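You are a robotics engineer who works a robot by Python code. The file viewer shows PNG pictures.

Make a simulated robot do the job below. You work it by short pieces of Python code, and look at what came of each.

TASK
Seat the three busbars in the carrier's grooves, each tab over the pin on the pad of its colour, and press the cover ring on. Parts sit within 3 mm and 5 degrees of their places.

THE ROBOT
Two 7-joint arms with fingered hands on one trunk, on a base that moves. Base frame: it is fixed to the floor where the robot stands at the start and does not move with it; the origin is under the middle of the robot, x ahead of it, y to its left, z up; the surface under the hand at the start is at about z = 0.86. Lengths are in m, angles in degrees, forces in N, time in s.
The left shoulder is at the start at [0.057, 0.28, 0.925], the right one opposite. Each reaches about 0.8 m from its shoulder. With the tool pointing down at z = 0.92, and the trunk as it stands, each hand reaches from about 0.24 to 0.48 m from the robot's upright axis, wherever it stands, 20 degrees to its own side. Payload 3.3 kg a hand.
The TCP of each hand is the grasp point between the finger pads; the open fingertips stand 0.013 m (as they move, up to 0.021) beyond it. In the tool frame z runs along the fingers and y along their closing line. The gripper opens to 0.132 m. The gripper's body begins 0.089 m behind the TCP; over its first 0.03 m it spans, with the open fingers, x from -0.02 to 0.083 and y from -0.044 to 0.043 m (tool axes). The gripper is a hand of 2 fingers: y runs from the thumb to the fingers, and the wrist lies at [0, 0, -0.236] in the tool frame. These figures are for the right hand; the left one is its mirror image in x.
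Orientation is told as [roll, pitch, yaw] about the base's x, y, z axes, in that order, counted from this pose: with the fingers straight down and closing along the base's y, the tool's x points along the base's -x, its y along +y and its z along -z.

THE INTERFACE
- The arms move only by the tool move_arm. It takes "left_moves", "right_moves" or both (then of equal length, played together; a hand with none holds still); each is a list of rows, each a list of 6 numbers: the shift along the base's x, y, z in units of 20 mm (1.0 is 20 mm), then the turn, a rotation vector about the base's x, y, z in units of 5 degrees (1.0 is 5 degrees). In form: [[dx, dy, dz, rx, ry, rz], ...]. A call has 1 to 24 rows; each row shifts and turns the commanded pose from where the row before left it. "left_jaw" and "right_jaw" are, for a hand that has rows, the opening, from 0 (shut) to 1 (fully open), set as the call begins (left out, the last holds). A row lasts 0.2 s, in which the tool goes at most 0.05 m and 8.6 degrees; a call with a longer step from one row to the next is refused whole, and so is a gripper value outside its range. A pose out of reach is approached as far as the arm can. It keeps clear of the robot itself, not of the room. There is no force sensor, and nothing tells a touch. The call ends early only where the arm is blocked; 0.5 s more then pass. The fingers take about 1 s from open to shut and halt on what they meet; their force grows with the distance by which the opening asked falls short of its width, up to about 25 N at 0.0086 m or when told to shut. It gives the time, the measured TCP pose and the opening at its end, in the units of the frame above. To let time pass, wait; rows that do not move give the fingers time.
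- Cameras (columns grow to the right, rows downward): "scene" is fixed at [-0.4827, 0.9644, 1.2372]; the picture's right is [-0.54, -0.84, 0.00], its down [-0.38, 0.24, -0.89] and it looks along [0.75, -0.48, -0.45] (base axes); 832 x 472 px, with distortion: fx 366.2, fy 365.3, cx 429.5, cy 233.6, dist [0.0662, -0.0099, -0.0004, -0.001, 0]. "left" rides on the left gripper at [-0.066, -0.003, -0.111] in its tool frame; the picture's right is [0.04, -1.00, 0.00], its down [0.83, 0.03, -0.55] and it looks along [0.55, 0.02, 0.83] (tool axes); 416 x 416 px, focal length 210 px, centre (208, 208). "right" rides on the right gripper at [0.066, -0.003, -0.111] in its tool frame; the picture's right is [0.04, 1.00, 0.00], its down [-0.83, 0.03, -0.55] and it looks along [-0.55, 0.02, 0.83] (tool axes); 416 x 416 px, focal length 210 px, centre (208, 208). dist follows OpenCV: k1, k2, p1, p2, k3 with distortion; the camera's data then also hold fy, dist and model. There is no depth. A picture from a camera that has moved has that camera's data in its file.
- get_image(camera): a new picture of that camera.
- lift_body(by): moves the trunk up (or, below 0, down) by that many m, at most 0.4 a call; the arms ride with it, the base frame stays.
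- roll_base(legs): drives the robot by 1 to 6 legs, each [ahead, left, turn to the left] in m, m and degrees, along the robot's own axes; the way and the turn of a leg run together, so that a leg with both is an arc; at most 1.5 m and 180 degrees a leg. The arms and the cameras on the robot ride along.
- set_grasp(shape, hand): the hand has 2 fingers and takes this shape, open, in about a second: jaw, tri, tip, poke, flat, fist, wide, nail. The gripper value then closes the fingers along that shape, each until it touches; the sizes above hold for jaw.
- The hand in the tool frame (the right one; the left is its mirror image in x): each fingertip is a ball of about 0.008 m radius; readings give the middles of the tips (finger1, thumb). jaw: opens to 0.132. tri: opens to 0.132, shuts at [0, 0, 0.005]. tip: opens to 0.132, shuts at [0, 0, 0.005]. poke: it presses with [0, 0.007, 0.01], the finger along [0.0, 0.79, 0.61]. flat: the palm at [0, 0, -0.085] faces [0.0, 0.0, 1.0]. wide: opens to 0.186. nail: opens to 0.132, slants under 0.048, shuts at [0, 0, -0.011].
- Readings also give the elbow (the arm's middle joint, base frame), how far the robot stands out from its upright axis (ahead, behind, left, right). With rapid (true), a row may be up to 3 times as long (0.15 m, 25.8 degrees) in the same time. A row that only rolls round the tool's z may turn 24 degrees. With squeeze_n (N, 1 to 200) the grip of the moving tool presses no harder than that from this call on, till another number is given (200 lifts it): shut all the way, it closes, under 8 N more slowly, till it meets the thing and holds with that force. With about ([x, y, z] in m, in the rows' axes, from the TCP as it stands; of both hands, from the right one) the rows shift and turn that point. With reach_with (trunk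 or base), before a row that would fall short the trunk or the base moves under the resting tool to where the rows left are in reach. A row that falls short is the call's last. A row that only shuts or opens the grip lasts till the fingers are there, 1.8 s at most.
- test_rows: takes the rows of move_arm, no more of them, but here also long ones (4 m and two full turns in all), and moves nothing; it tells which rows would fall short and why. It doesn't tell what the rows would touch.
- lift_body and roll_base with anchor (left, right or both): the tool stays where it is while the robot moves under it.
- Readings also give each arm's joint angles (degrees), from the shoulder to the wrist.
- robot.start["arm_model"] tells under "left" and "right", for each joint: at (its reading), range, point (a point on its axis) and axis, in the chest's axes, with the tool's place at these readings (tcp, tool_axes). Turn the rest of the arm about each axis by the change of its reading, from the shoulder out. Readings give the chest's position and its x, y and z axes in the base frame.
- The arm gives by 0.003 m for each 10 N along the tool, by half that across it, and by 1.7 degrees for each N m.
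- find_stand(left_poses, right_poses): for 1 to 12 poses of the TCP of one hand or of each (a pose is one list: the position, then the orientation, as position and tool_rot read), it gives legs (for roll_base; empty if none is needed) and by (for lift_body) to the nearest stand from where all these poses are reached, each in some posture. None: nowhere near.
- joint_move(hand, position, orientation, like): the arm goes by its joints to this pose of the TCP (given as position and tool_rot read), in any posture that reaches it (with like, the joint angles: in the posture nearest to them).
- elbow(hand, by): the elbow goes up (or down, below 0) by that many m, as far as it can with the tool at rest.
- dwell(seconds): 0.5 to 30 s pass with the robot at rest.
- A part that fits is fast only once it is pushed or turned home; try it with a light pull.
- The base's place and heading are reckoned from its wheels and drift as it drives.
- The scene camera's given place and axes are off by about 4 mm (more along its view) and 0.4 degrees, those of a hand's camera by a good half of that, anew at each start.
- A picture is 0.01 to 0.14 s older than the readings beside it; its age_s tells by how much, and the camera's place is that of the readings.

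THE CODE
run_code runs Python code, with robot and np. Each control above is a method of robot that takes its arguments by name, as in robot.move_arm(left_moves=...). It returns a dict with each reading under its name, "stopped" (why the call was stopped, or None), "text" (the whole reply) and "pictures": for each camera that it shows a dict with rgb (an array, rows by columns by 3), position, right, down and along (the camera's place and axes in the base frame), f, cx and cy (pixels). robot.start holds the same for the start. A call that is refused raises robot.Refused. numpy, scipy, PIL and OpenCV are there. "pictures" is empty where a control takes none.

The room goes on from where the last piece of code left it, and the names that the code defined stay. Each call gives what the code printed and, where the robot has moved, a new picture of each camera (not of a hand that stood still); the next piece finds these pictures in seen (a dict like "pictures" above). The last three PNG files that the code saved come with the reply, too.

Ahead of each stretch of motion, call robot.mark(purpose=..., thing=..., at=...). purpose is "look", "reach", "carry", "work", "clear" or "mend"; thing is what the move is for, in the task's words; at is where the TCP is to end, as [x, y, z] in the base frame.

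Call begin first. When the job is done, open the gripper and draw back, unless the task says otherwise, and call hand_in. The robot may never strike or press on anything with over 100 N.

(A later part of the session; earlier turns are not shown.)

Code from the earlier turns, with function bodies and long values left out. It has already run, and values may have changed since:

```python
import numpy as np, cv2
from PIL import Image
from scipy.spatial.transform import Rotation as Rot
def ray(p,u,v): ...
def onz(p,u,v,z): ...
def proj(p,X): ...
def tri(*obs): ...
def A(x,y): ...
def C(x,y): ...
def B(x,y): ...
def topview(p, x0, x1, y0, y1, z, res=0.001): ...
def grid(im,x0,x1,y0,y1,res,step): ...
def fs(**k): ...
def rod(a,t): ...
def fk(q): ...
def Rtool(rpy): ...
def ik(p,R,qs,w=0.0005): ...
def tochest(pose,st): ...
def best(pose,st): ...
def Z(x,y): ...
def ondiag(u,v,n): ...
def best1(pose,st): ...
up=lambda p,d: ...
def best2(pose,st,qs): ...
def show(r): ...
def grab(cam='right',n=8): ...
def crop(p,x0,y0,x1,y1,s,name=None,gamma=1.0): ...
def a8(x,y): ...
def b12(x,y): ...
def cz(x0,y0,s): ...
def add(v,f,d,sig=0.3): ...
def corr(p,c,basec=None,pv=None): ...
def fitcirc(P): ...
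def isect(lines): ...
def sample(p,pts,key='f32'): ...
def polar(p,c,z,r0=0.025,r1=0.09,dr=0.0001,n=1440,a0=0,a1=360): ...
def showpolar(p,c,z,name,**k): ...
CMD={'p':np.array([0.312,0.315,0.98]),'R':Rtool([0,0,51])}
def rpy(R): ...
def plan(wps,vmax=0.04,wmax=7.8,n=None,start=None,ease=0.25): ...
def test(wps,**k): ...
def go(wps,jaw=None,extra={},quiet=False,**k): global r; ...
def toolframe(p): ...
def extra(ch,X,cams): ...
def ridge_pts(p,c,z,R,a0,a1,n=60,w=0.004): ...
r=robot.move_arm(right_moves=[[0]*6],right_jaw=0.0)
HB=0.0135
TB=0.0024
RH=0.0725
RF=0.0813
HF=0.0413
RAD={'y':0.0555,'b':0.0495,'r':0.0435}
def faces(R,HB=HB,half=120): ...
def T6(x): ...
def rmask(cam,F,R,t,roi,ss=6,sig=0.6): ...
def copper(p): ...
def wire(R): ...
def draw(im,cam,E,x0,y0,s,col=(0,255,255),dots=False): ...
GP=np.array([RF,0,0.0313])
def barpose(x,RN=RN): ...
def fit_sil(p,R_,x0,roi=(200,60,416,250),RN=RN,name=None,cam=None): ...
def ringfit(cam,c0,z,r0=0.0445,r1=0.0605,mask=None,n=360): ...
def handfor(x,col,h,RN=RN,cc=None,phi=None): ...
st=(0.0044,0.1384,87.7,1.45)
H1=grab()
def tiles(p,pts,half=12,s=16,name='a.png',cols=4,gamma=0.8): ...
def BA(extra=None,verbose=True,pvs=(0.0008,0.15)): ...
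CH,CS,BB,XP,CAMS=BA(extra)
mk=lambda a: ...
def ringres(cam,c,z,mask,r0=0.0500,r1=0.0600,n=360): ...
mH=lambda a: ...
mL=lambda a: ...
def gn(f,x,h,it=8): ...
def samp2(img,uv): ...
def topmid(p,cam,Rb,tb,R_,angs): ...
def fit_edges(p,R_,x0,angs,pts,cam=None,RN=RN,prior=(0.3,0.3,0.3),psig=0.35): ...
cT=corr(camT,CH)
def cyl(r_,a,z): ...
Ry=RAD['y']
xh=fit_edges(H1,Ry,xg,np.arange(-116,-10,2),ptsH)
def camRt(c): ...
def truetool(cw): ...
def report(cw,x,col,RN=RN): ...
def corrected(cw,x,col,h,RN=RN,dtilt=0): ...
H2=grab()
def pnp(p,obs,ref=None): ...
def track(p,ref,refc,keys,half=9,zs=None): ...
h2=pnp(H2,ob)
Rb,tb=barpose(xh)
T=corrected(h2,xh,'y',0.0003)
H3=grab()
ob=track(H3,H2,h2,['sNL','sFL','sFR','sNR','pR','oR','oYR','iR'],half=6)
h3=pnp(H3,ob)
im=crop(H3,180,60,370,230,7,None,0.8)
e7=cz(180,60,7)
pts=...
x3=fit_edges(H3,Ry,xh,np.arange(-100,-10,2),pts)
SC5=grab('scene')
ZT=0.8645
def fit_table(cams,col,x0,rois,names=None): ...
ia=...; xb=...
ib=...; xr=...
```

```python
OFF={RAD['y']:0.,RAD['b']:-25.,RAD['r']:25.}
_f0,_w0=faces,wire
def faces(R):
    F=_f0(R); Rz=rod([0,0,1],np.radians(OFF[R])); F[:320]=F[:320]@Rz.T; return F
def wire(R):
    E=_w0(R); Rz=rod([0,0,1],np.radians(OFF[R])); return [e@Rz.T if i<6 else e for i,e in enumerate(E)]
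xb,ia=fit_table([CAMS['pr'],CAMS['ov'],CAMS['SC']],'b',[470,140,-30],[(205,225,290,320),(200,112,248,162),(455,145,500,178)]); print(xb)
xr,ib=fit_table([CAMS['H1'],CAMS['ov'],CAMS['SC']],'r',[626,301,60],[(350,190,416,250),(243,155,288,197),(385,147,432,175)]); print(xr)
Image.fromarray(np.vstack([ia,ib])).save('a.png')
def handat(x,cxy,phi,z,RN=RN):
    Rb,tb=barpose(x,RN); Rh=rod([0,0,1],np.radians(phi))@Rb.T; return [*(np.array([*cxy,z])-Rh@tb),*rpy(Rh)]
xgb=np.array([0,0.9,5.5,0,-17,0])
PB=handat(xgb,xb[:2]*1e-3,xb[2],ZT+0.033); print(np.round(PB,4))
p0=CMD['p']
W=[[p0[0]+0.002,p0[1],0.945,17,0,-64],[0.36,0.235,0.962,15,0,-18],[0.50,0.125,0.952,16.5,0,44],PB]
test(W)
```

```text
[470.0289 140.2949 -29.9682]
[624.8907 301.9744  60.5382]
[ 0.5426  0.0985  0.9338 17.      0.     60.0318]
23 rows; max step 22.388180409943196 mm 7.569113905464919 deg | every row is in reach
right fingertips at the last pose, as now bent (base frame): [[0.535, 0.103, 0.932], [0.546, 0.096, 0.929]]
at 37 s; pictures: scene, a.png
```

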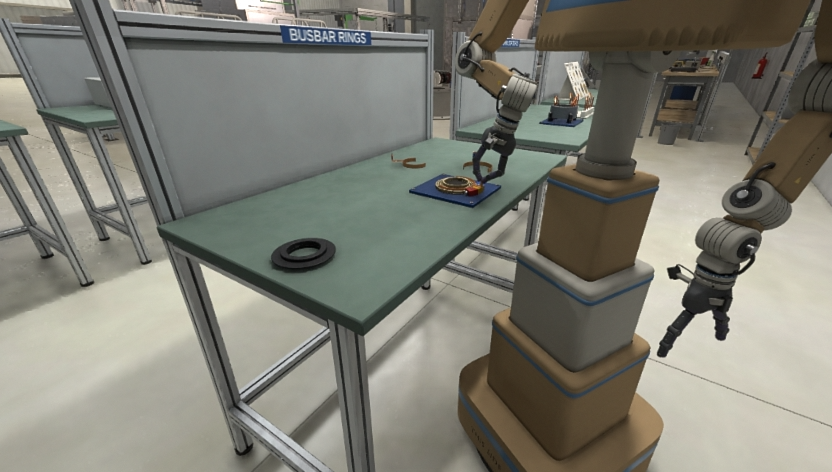

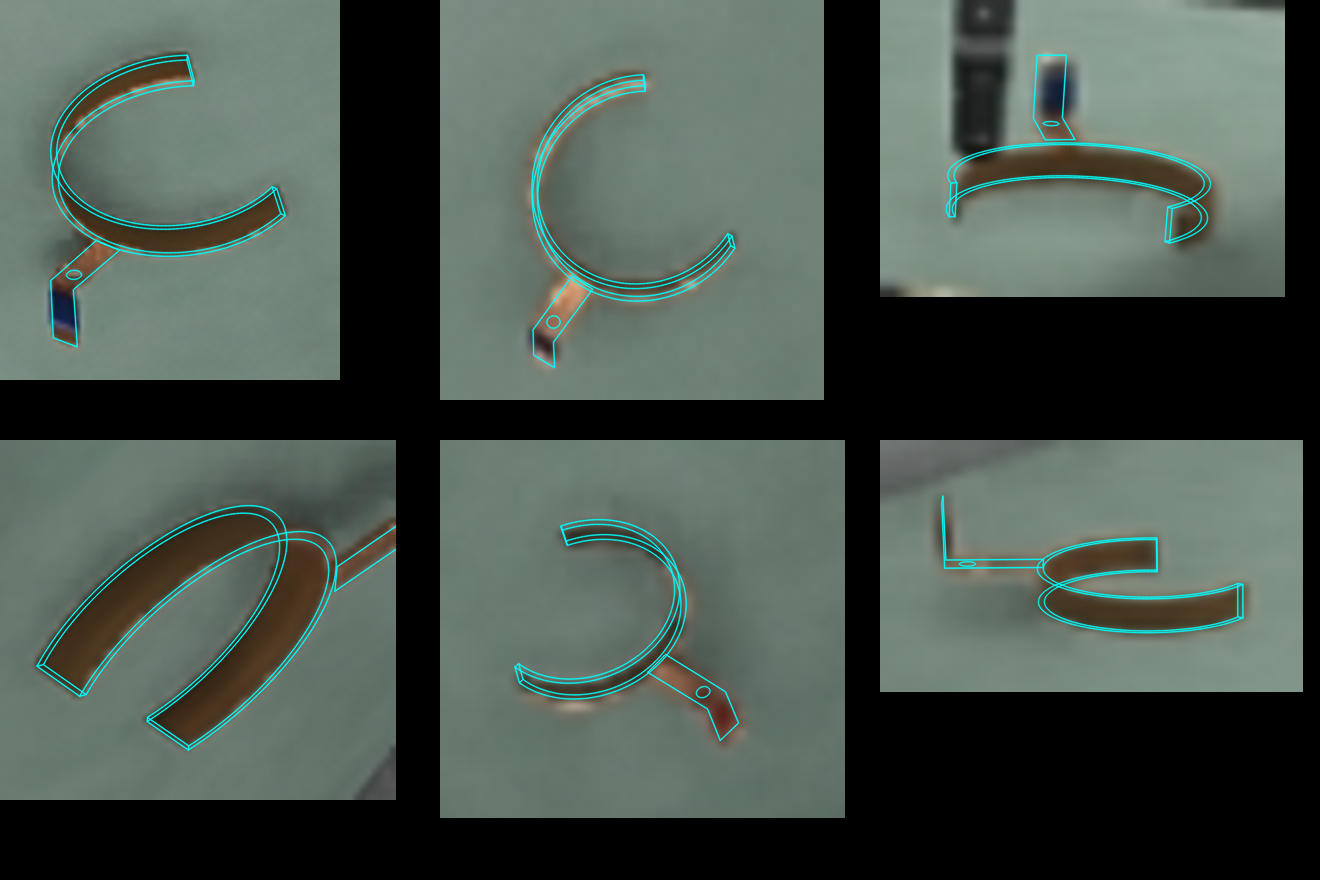

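```python
robot.mark(purpose="clear",thing="yellow busbar",at=[float(p0[0]),float(p0[1]),0.945])
r=robot.move_arm(right_moves=[[0]*6],right_jaw=0.25); print(r['right_gripper_width'],r['clock'])
H4=grab(n=4); crop(H4,180,60,370,230,7,'a.png',0.8)
robot.mark(purpose="reach",thing="blue busbar",at=[0.5426,0.0985,0.901])
go(W); print(r['right_fingertips'])
B1=grab(); SC6=grab('scene'); crop(SC6,400,150,510,212,12,'b.png'); crop(B1,150,50,380,240,6,'c.png',0.8);
```

```text
0.0353 38.4
t 44.5 stopped None ["right joints allow a turn about the tool's z of: [140.0, -200.0]"] 
 pos [0.5437, 0.0982, 0.9338] rot [17.2, 0.2, 60.1] err mm [ 1.1 -0.3  0. ] w 0.035 q [27.8, 87.7, -139.7, 87.9, 30.4, 15.0, 30.7] chest [0.0066, 0.1352, 1.4495]
[[0.0006, 0.0247, 0.0056], [-0.0001, -0.0248, 0.0054]]
at 45 s; pictures: scene, right, a.png, b.png, c.png
```

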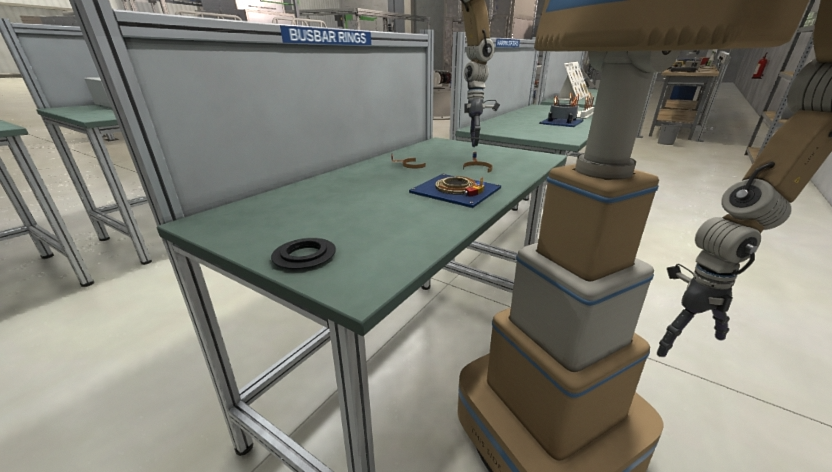

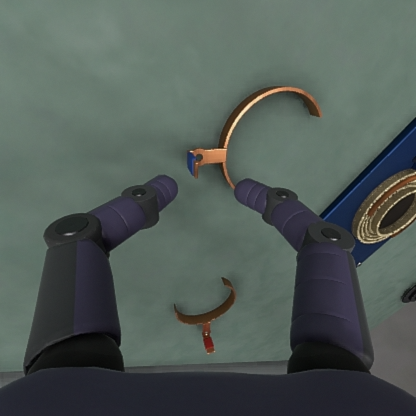

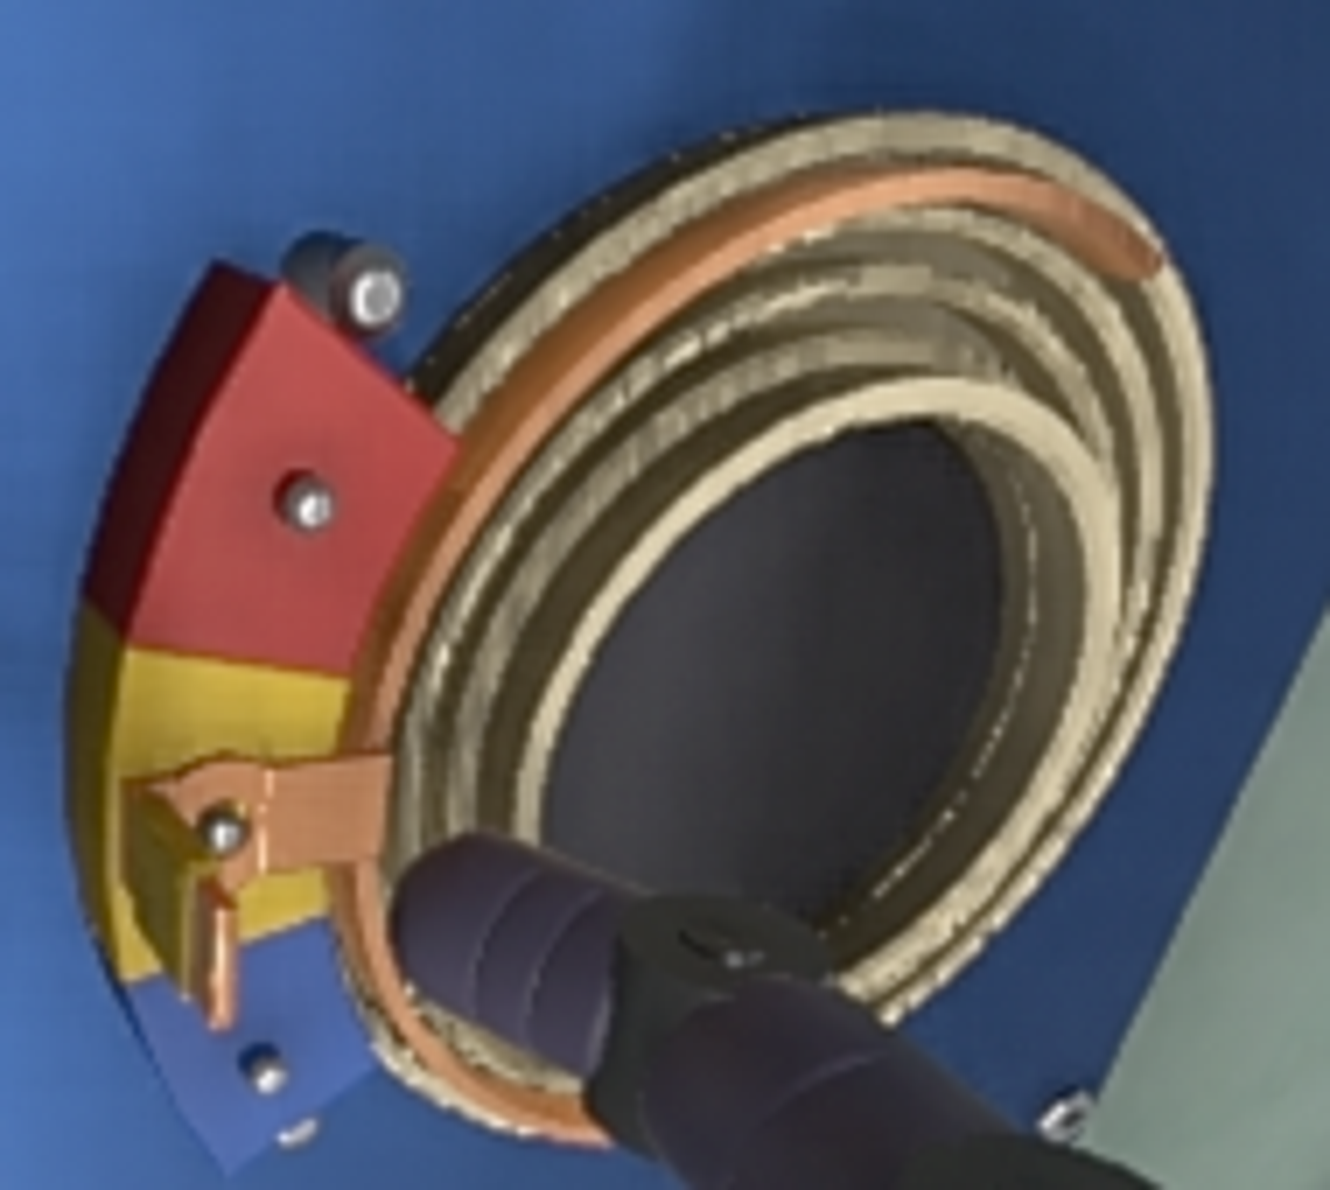

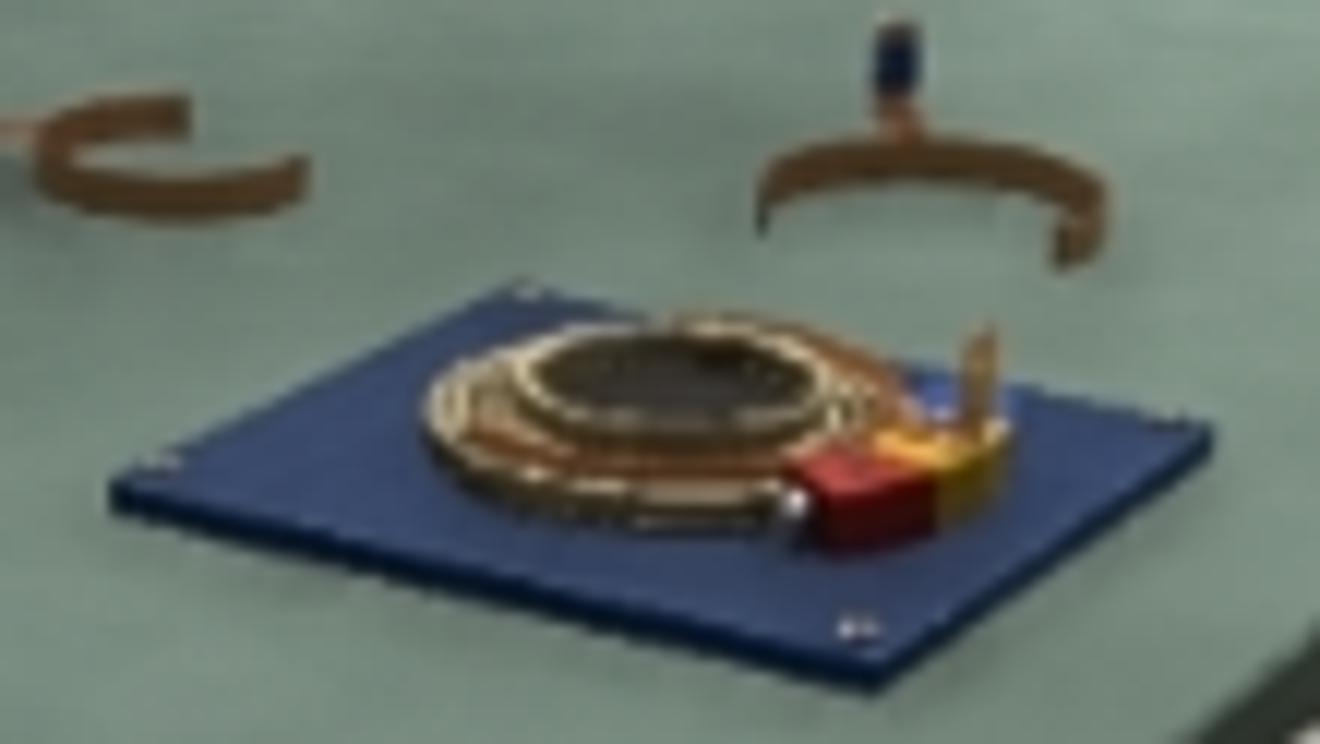

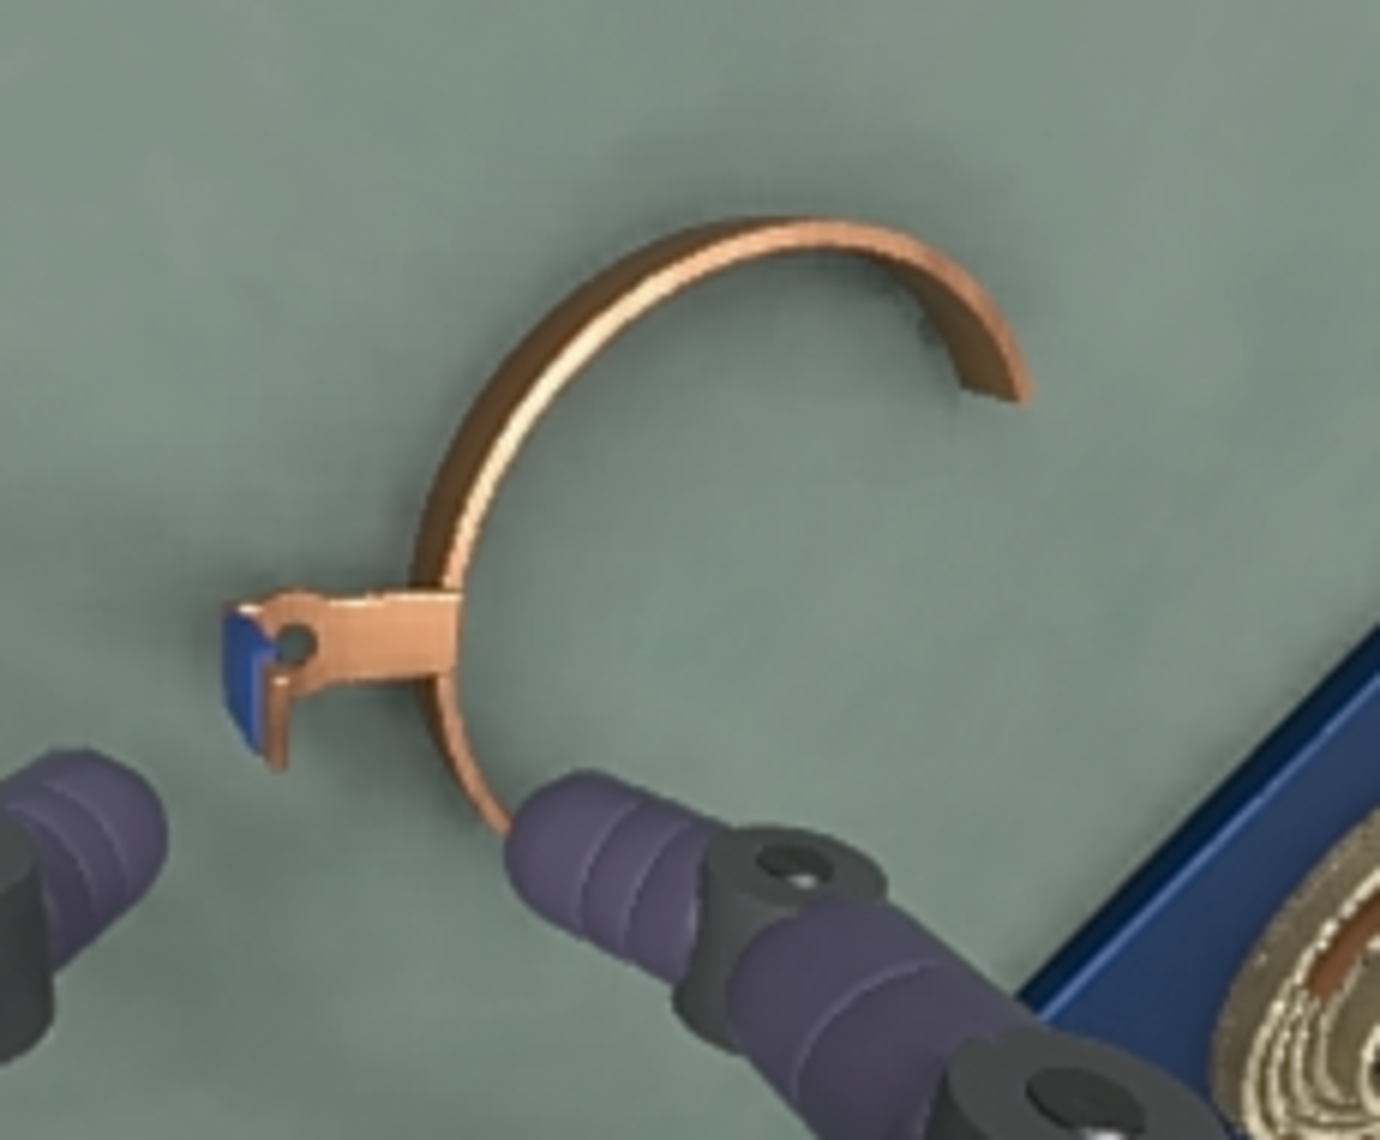

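```python
Rbl=RAD['b']; c6=cz(150,50,6)
# start value: where it should be in the tool frame
Rh=CMD['R']; tb_=Rh.T@(np.array([*xb[:2]*1e-3,ZT])+rod([0,0,1],np.radians(xb[2]))@GP-CMD['p'])
x0=np.r_[tb_*1e3,0,-17,0]; print(x0)
pts=[(cyl(Rbl,-145,HB),c6(1024,402)),(cyl(Rbl-TB/2,-145,0),c6(962,388)),(np.array([Rbl-TB/2,-0.006,HB+0.002]),c6(462,596)),(np.array([RF,0.006,HF]),c6(277,769)),(np.array([RF,-0.006,HF]),c6(281,680)),(np.array([RH,0,HB+0.002]),c6(295,645))]
xB1=fit_edges(B1,Rbl,x0,np.r_[np.arange(-140,-10,2),np.arange(12,50,2)],pts); print(xB1)
Rb,tb=barpose(xB1); Image.fromarray(draw(crop(B1,150,50,380,240,6,None,0.8),cT,[e@Rb.T+tb for e in wire(Rbl)],150,50,6)).save('a.png')
def tograsp(xnow,xwant,RN=RN):
    Rb,tb=barpose(xnow,RN); Rw=CMD['R']@Rb; gp=CMD['p']+CMD['R']@(Rb@GP+tb)
    phi=np.degrees(np.arctan2(Rw[1,0],Rw[0,0])); print('pinch point',gp,'phi',phi,'tilt',Rot.from_matrix(Rw).as_euler('xyz',degrees=True))
    Rg,_=barpose(xwant,RN); Rh=rod([0,0,1],np.radians(phi))@Rg.T
    return [*(gp-Rh@(np.array(xwant[:3])*1e-3)),*rpy(Rh)]
GB=tograsp(xB1,xgb); print(np.round(GB,4)); test([GB],vmax=0.012)
```

```text
[ -0.      -8.7483  37.0581   0.     -17.       0.    ]
n 80 thick 0.0026000000000000007 rms px 0.15119754777316527 pts [ 0.5 -0.2 -0.6  0.1  0.1 -0.9  0.2  0.8 -0.4 -0.2 -0.4  0. ] sd [0.32 0.13 0.67 0.51 0.29 0.2 ]
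[  2.4412  -8.9974  36.833    0.16   -17.2116   0.2009]
pinch point [0.5395 0.0974 0.8959] phi -29.77624013454225 tilt [  0.2187  -0.2117 -29.7762]
[ 0.5416  0.0962  0.9009 17.      0.     60.2238]
4 rows; max step 10.98297853811199 mm 0.06398371356178527 deg | every row is in reach
right fingertips at the last pose, as now bent (base frame): [[0.52, 0.109, 0.903], [0.561, 0.085, 0.889]]
at 45 s; pictures: scene, a.png
```

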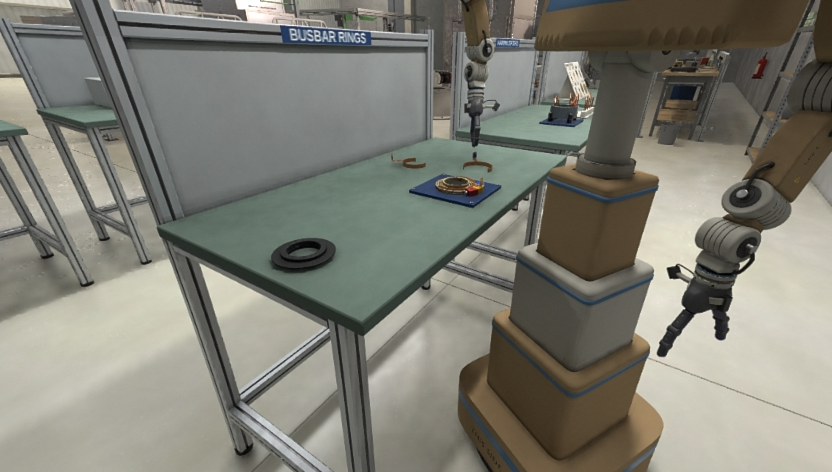

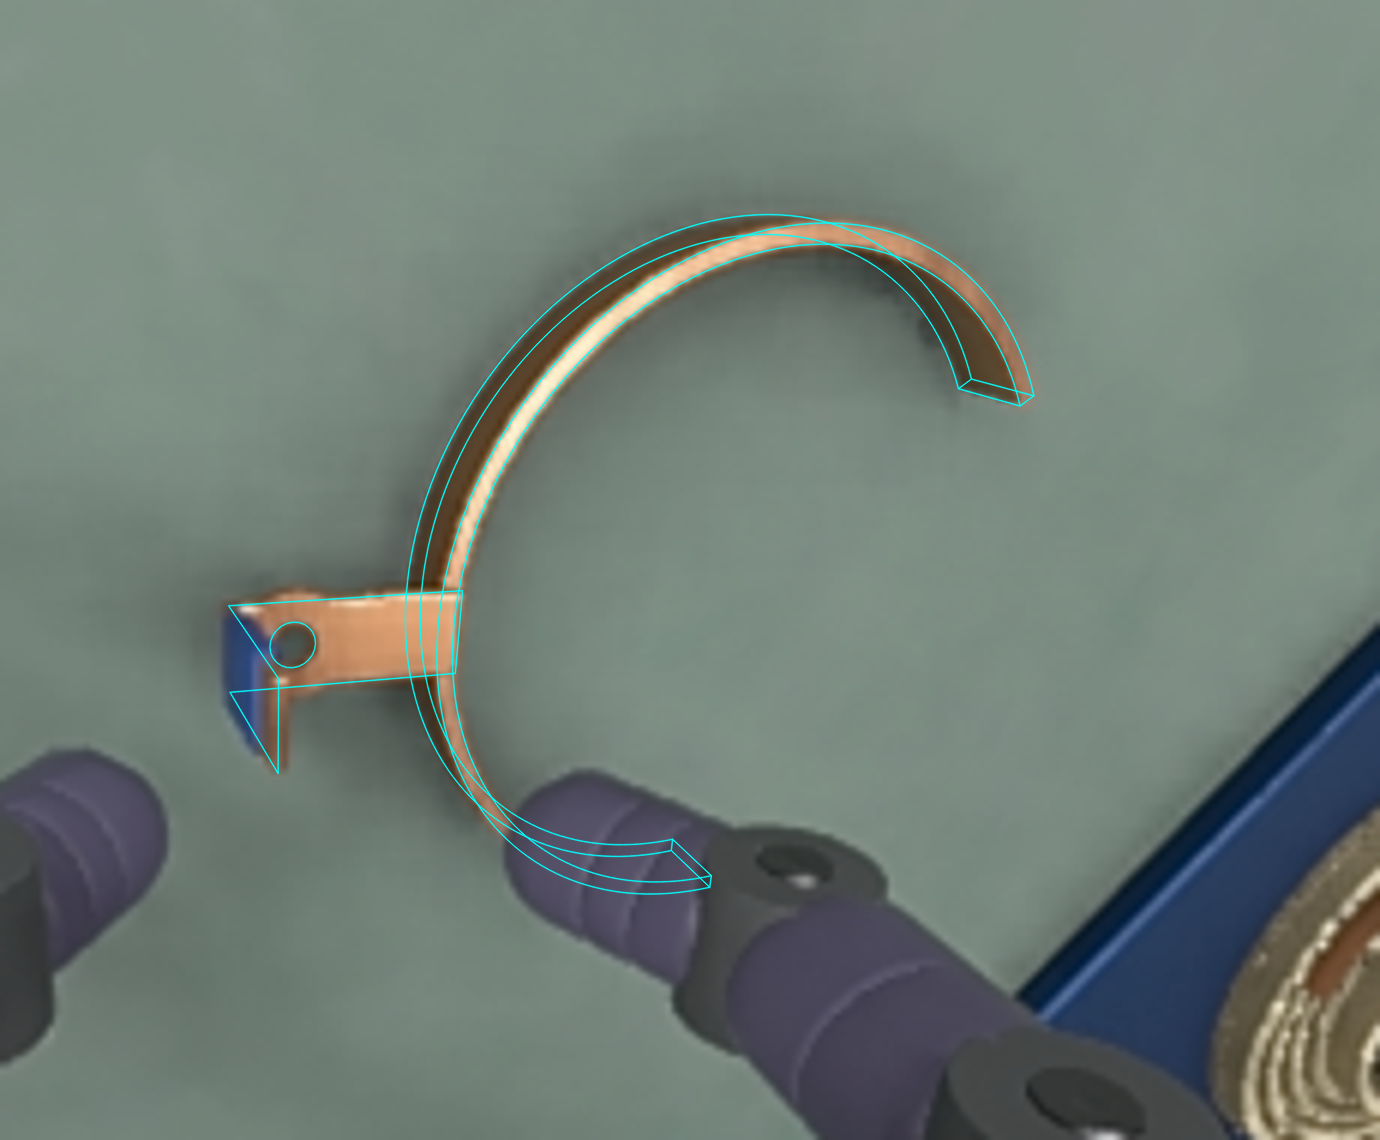

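```python
robot.mark(purpose="reach",thing="blue busbar",at=[float(x) for x in GB[:3]])
go([GB],vmax=0.012)
r=robot.move_arm(right_moves=[[0]*6],right_jaw=0.0); print(r['right_gripper_width'],r['right_fingertips'],r['clock'])
B2=grab(n=6); crop(B2,170,50,380,240,5,'a.png',0.8)
robot.mark(purpose="carry",thing="blue busbar",at=[0.275,0.272,0.912])
go([[GB[0],GB[1],GB[2]+0.045,*GB[3:]]],vmax=0.012); print(r['right_fingertips'])
B3=grab(); crop(B3,170,50,380,240,6,'b.png',0.8); SC7=grab('scene'); crop(SC7,440,120,520,190,12,'c.png');
```

```text
t 45.7 stopped None ["right joints allow a turn about the tool's z of: [140.0, -210.0]"] 
 pos [0.5411, 0.0949, 0.8996] rot [17.3, 0.2, 60.1] err mm [-0.5 -1.3 -1.3] w 0.035 q [16.9, 79.2, -134.7, 79.0, 37.3, 13.5, 37.2] chest [0.0054, 0.1358, 1.4495]
0.002 [[-0.0003, 0.0091, 0.0045], [0.0008, -0.0048, 0.0035]] 47.6
t 49.2 stopped None ["right joints allow a turn about the tool's z of: [140.0, -200.0]"] 
 pos [0.5424, 0.0965, 0.9462] rot [17.2, 0.2, 60.0] err mm [0.8 0.3 0.3] w 0.002 q [22.7, 91.3, -132.6, 91.2, 27.6, 15.4, 27.9] chest [0.0055, 0.1357, 1.4495]
[[-0.0003, 0.0091, 0.0045], [0.0002, -0.0045, 0.0029]]
at 49 s; pictures: scene, right, a.png, b.png, c.png
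```

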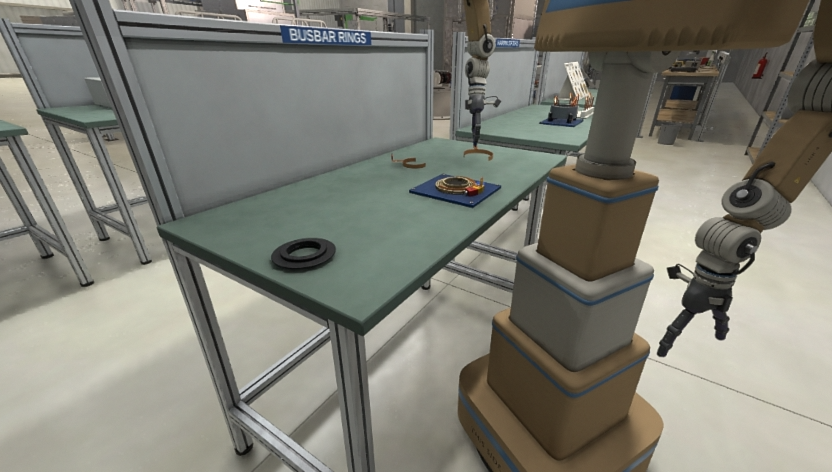

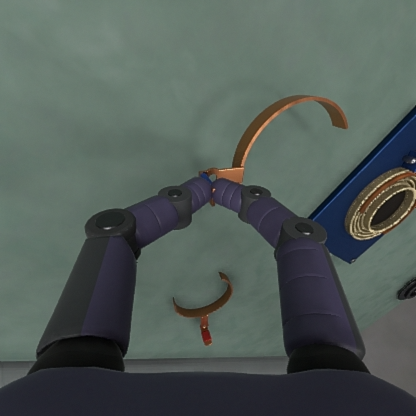

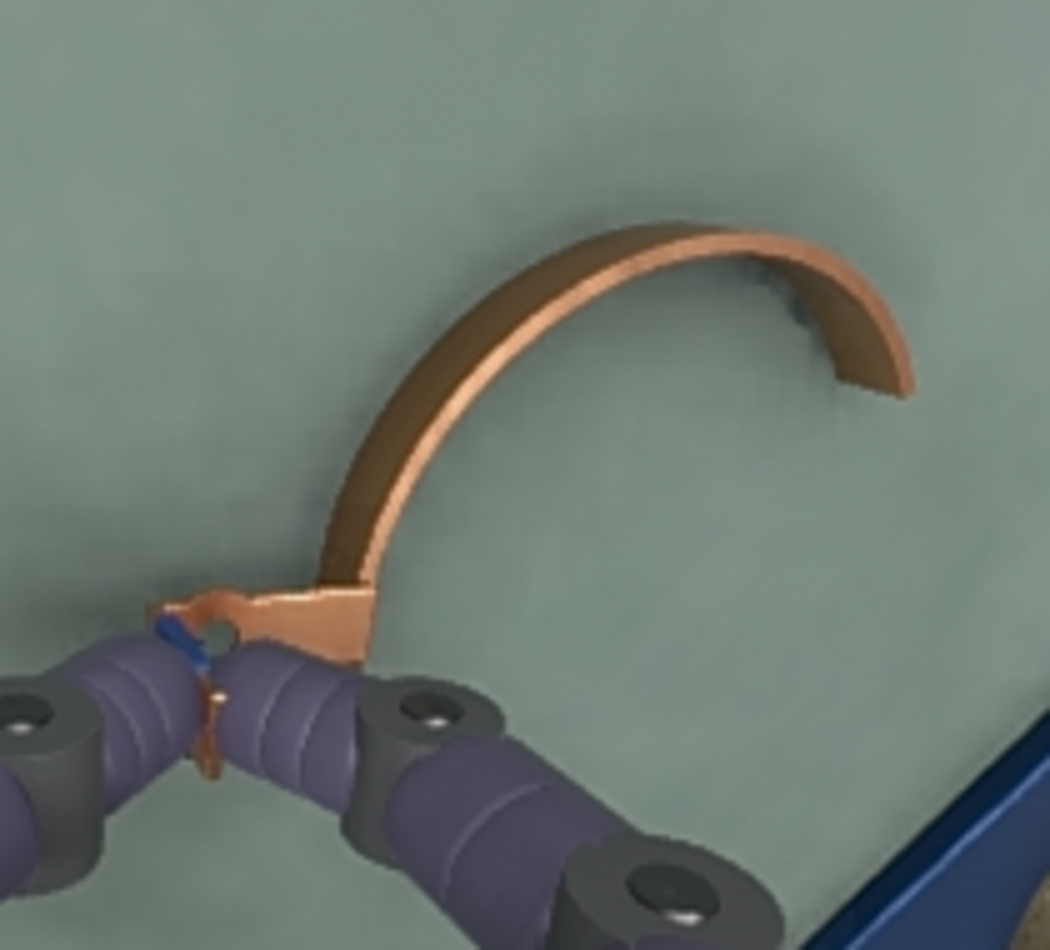

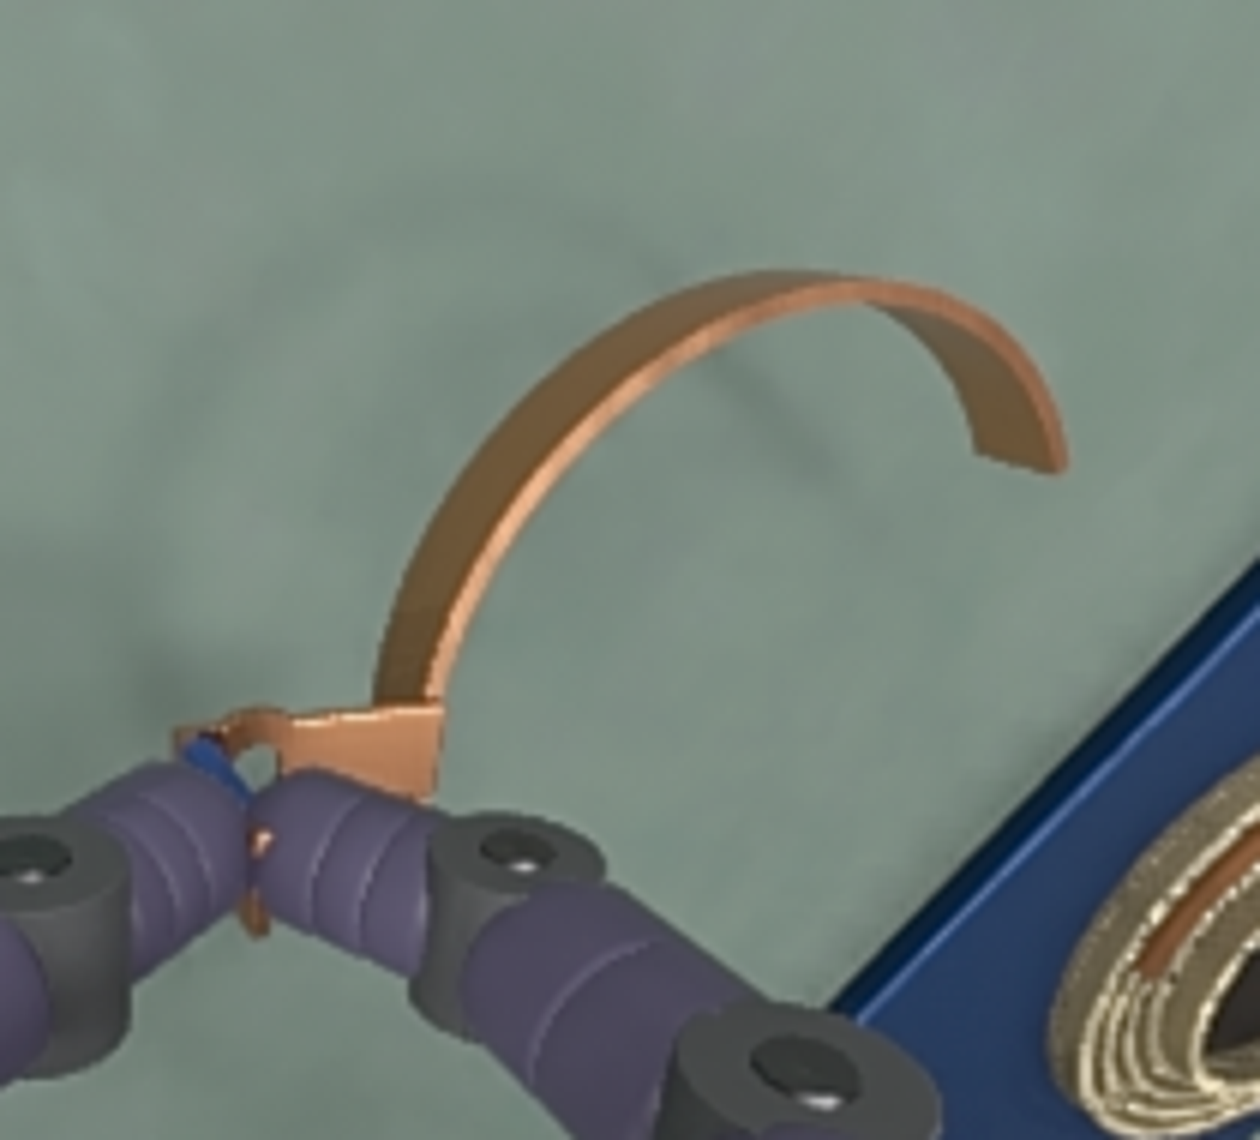

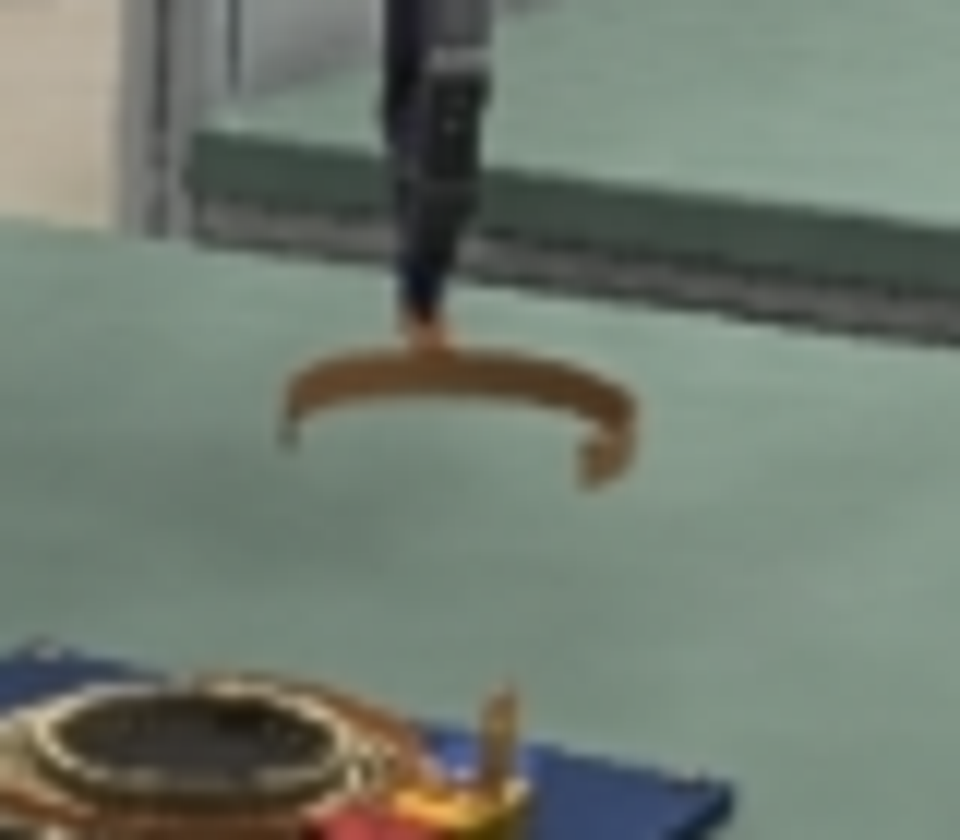

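```python
d6=cz(170,50,6)
pts=[(cyl(Rbl,-145,HB),d6(1061,470)),(cyl(Rbl-TB/2,-145,0),d6(975,453)),(np.array([Rbl-TB/2,-0.006,HB+0.002]),d6(444,702)),(np.array([RF,0.006,HF]),d6(258,935)),(np.array([RH,0,HB+0.002]),d6(256,767))]
xB3=fit_edges(B3,Rbl,np.array([0,1.8,5,0,-18.5,0]),np.arange(-140,-10,2),pts); print(xB3)
Rb,tb=barpose(xB3); Image.fromarray(draw(crop(B3,170,50,380,240,6,None,0.8),cT,[e@Rb.T+tb for e in wire(Rbl)],170,50,6)).save('a.png')
BIAS=np.array([0.0012,0.0011,0.0005])   # commanded minus true, as seen at the carrier
HBl=handfor(xB3,'b',0.026); HBl[:3]=np.array(HBl[:3])+BIAS; print(np.round(HBl,4))
W=[[0.45,0.145,0.955,HBl[3],HBl[4],28],[0.305,0.245,0.954,HBl[3],HBl[4],-28],HBl]
test(W)
q=np.array(r['right_joint angles'])
for w in W+[handfor(xB3,'b',0)]:
    q,e=ik(*tochest(w,st),q); pts=fk(q)[2]; print(round(e,4),np.round(q),'wrist(chest)',pts[5],'elbow',pts[3])
```

```text
n 65 thick 0.0025000000000000005 rms px 0.16408910963796217 pts [ 0.3  0.1 -0.1  0.   0.6 -0.4  0.3  0.4  0.   0. ] sd [0.42 0.15 0.77 0.46 0.26 0.25]
[ -0.5252   2.4162   6.1237   0.2996 -19.0441   0.1001]
[  0.2735   0.2705   0.9393  19.0435   0.3322 -40.2116]
18 rows; max step 23.854902936376728 mm 7.4467514860986315 deg | every row is in reach
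right fingertips at the last pose, as now bent (base frame): [[0.28, 0.278, 0.938], [0.272, 0.268, 0.935]]
0.0 [-19.  89. -92. 115.  38. -11.  45.] wrist(chest) [-0.0415 -0.485  -0.2716] elbow [ 0.0056 -0.5719 -0.0321]
0.0 [-44.  19. -37. 132.  69. -58.  -5.] wrist(chest) [ 0.0485 -0.2638 -0.2726] elbow [-0.1586 -0.3597 -0.2194]
0.0 [-40.  -9. -25. 125.  71. -51. -21.] wrist(chest) [ 0.0811 -0.2172 -0.2873] elbow [-0.1457 -0.2228 -0.2349]
0.0 [-38.  -1. -29. 118.  66. -52.  -5.] wrist(chest) [ 0.08   -0.216  -0.3138] elbow [-0.142  -0.2619 -0.2438]
at 49 s; pictures: scene, a.png
```

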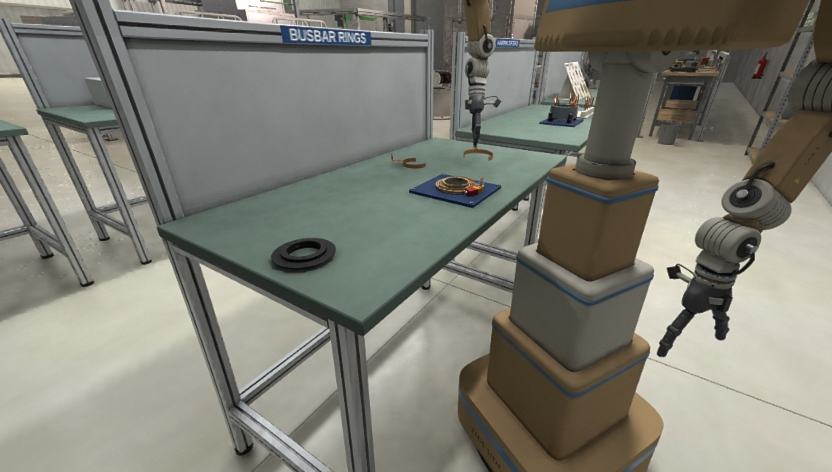

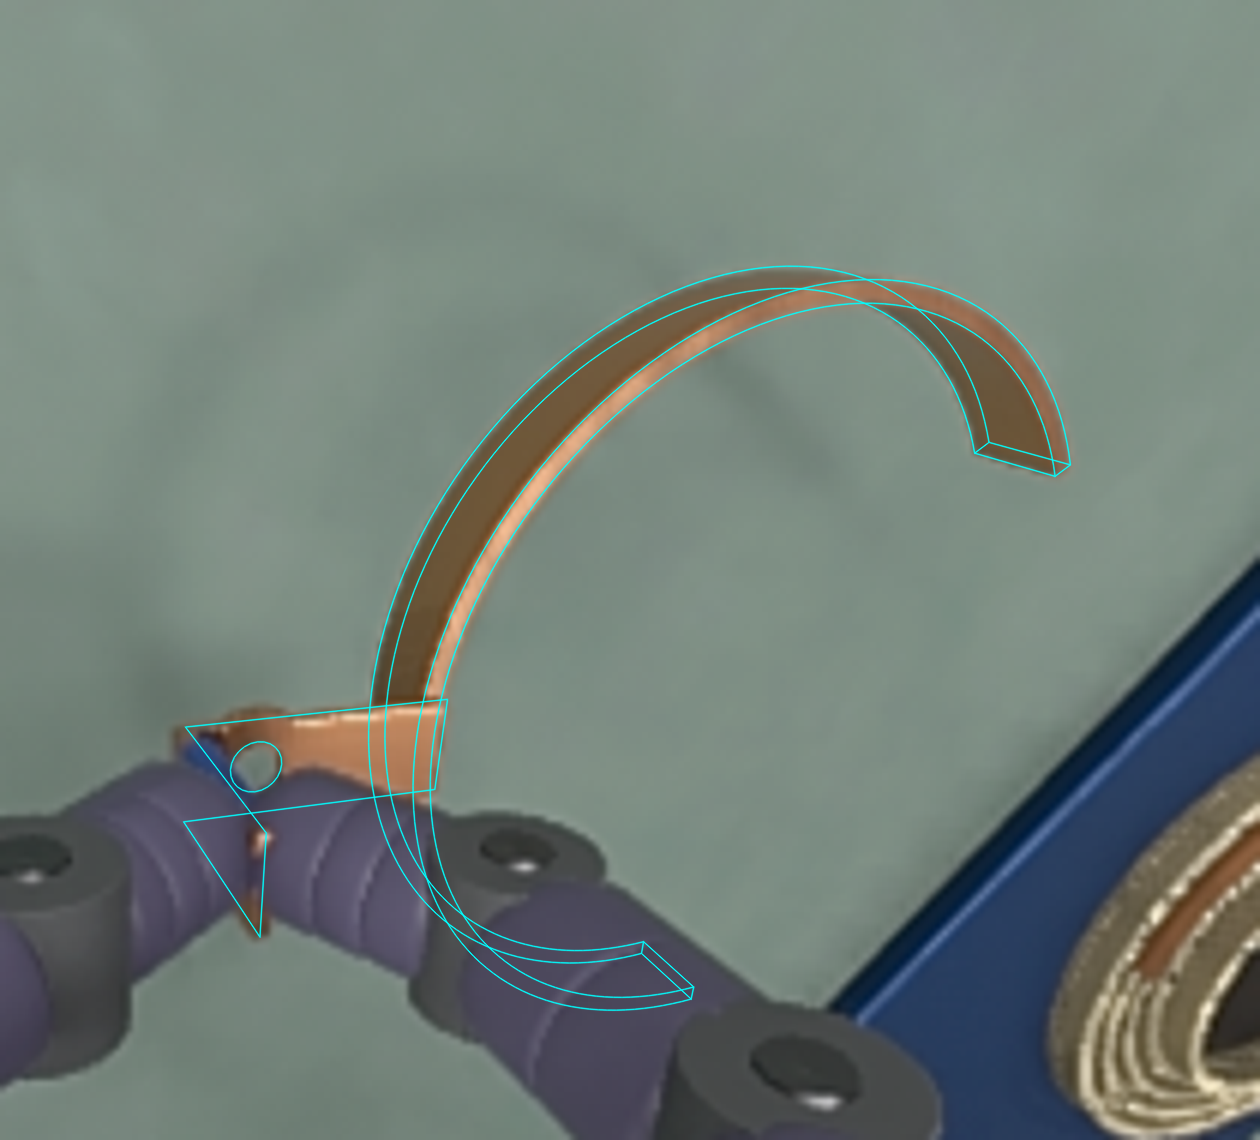

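```python
go(W,n=22); print(r['right_fingertips'])
B4=grab(); 
ob=track(B4,H1,CAMS['H1'],['sNL','sFL','sFR','sNR','pR','oR','oYR','iR'],half=6); b4=pnp(B4,ob); report(b4,xB3,'b')
im=crop(B4,170,50,380,230,7,None,0.8); Image.fromarray(im).save('a.png'); Image.fromarray(draw(im,cT,[e@Rb.T+tb for e in wire(Rbl)],170,50,7)).save('b.png')
TO=tiles(B4,{k:proj(b4,XP[k])[0] for k in('sNL','sFL','sFR','sNR','pR','pY','pB','oR','iR','oYR','iYR','iBY')},s=14,name='c.png')
```

```text
t 54.7 stopped None ["right joints allow a turn about the tool's z of: [70.0, -150.0]"] 
 pos [0.2745, 0.2702, 0.94] rot [19.0, 0.4, -40.1] err mm [ 1.  -0.3  0.7] w 0.0017 q [-36.0, -1.0, -32.4, 124.6, 80.4, -53.7, -18.4] chest [0.0039, 0.1353, 1.449]
[[-0.0003, 0.0091, 0.0045], [0.0002, -0.0045, 0.0029]]
sFL 0.94 [0. 2.] | sFR 0.16 [ 1.5 -4. ] | sNR 0.58 [1.75 1.  ] | pR 0.89 [2.5 3.5] | oR 0.77 [1.5 5. ] | oYR 0.97 [2.25 3.5 ] | iR 0.75 [2.5  3.75] | 
pnp [-2.84 -0.28 -0.07  1.36 -0.8  -0.3 ] [ 0.1  0.  -0.4  0.   0.2 -0. ]
centre err (radial,tang,h) mm [-1.51 -0.35 26.23] hole [-1.91 -0.25 26.24] rot [-0.15 -0.01  0.05]
at 55 s; pictures: scene, right, a.png, b.png, c.png
```

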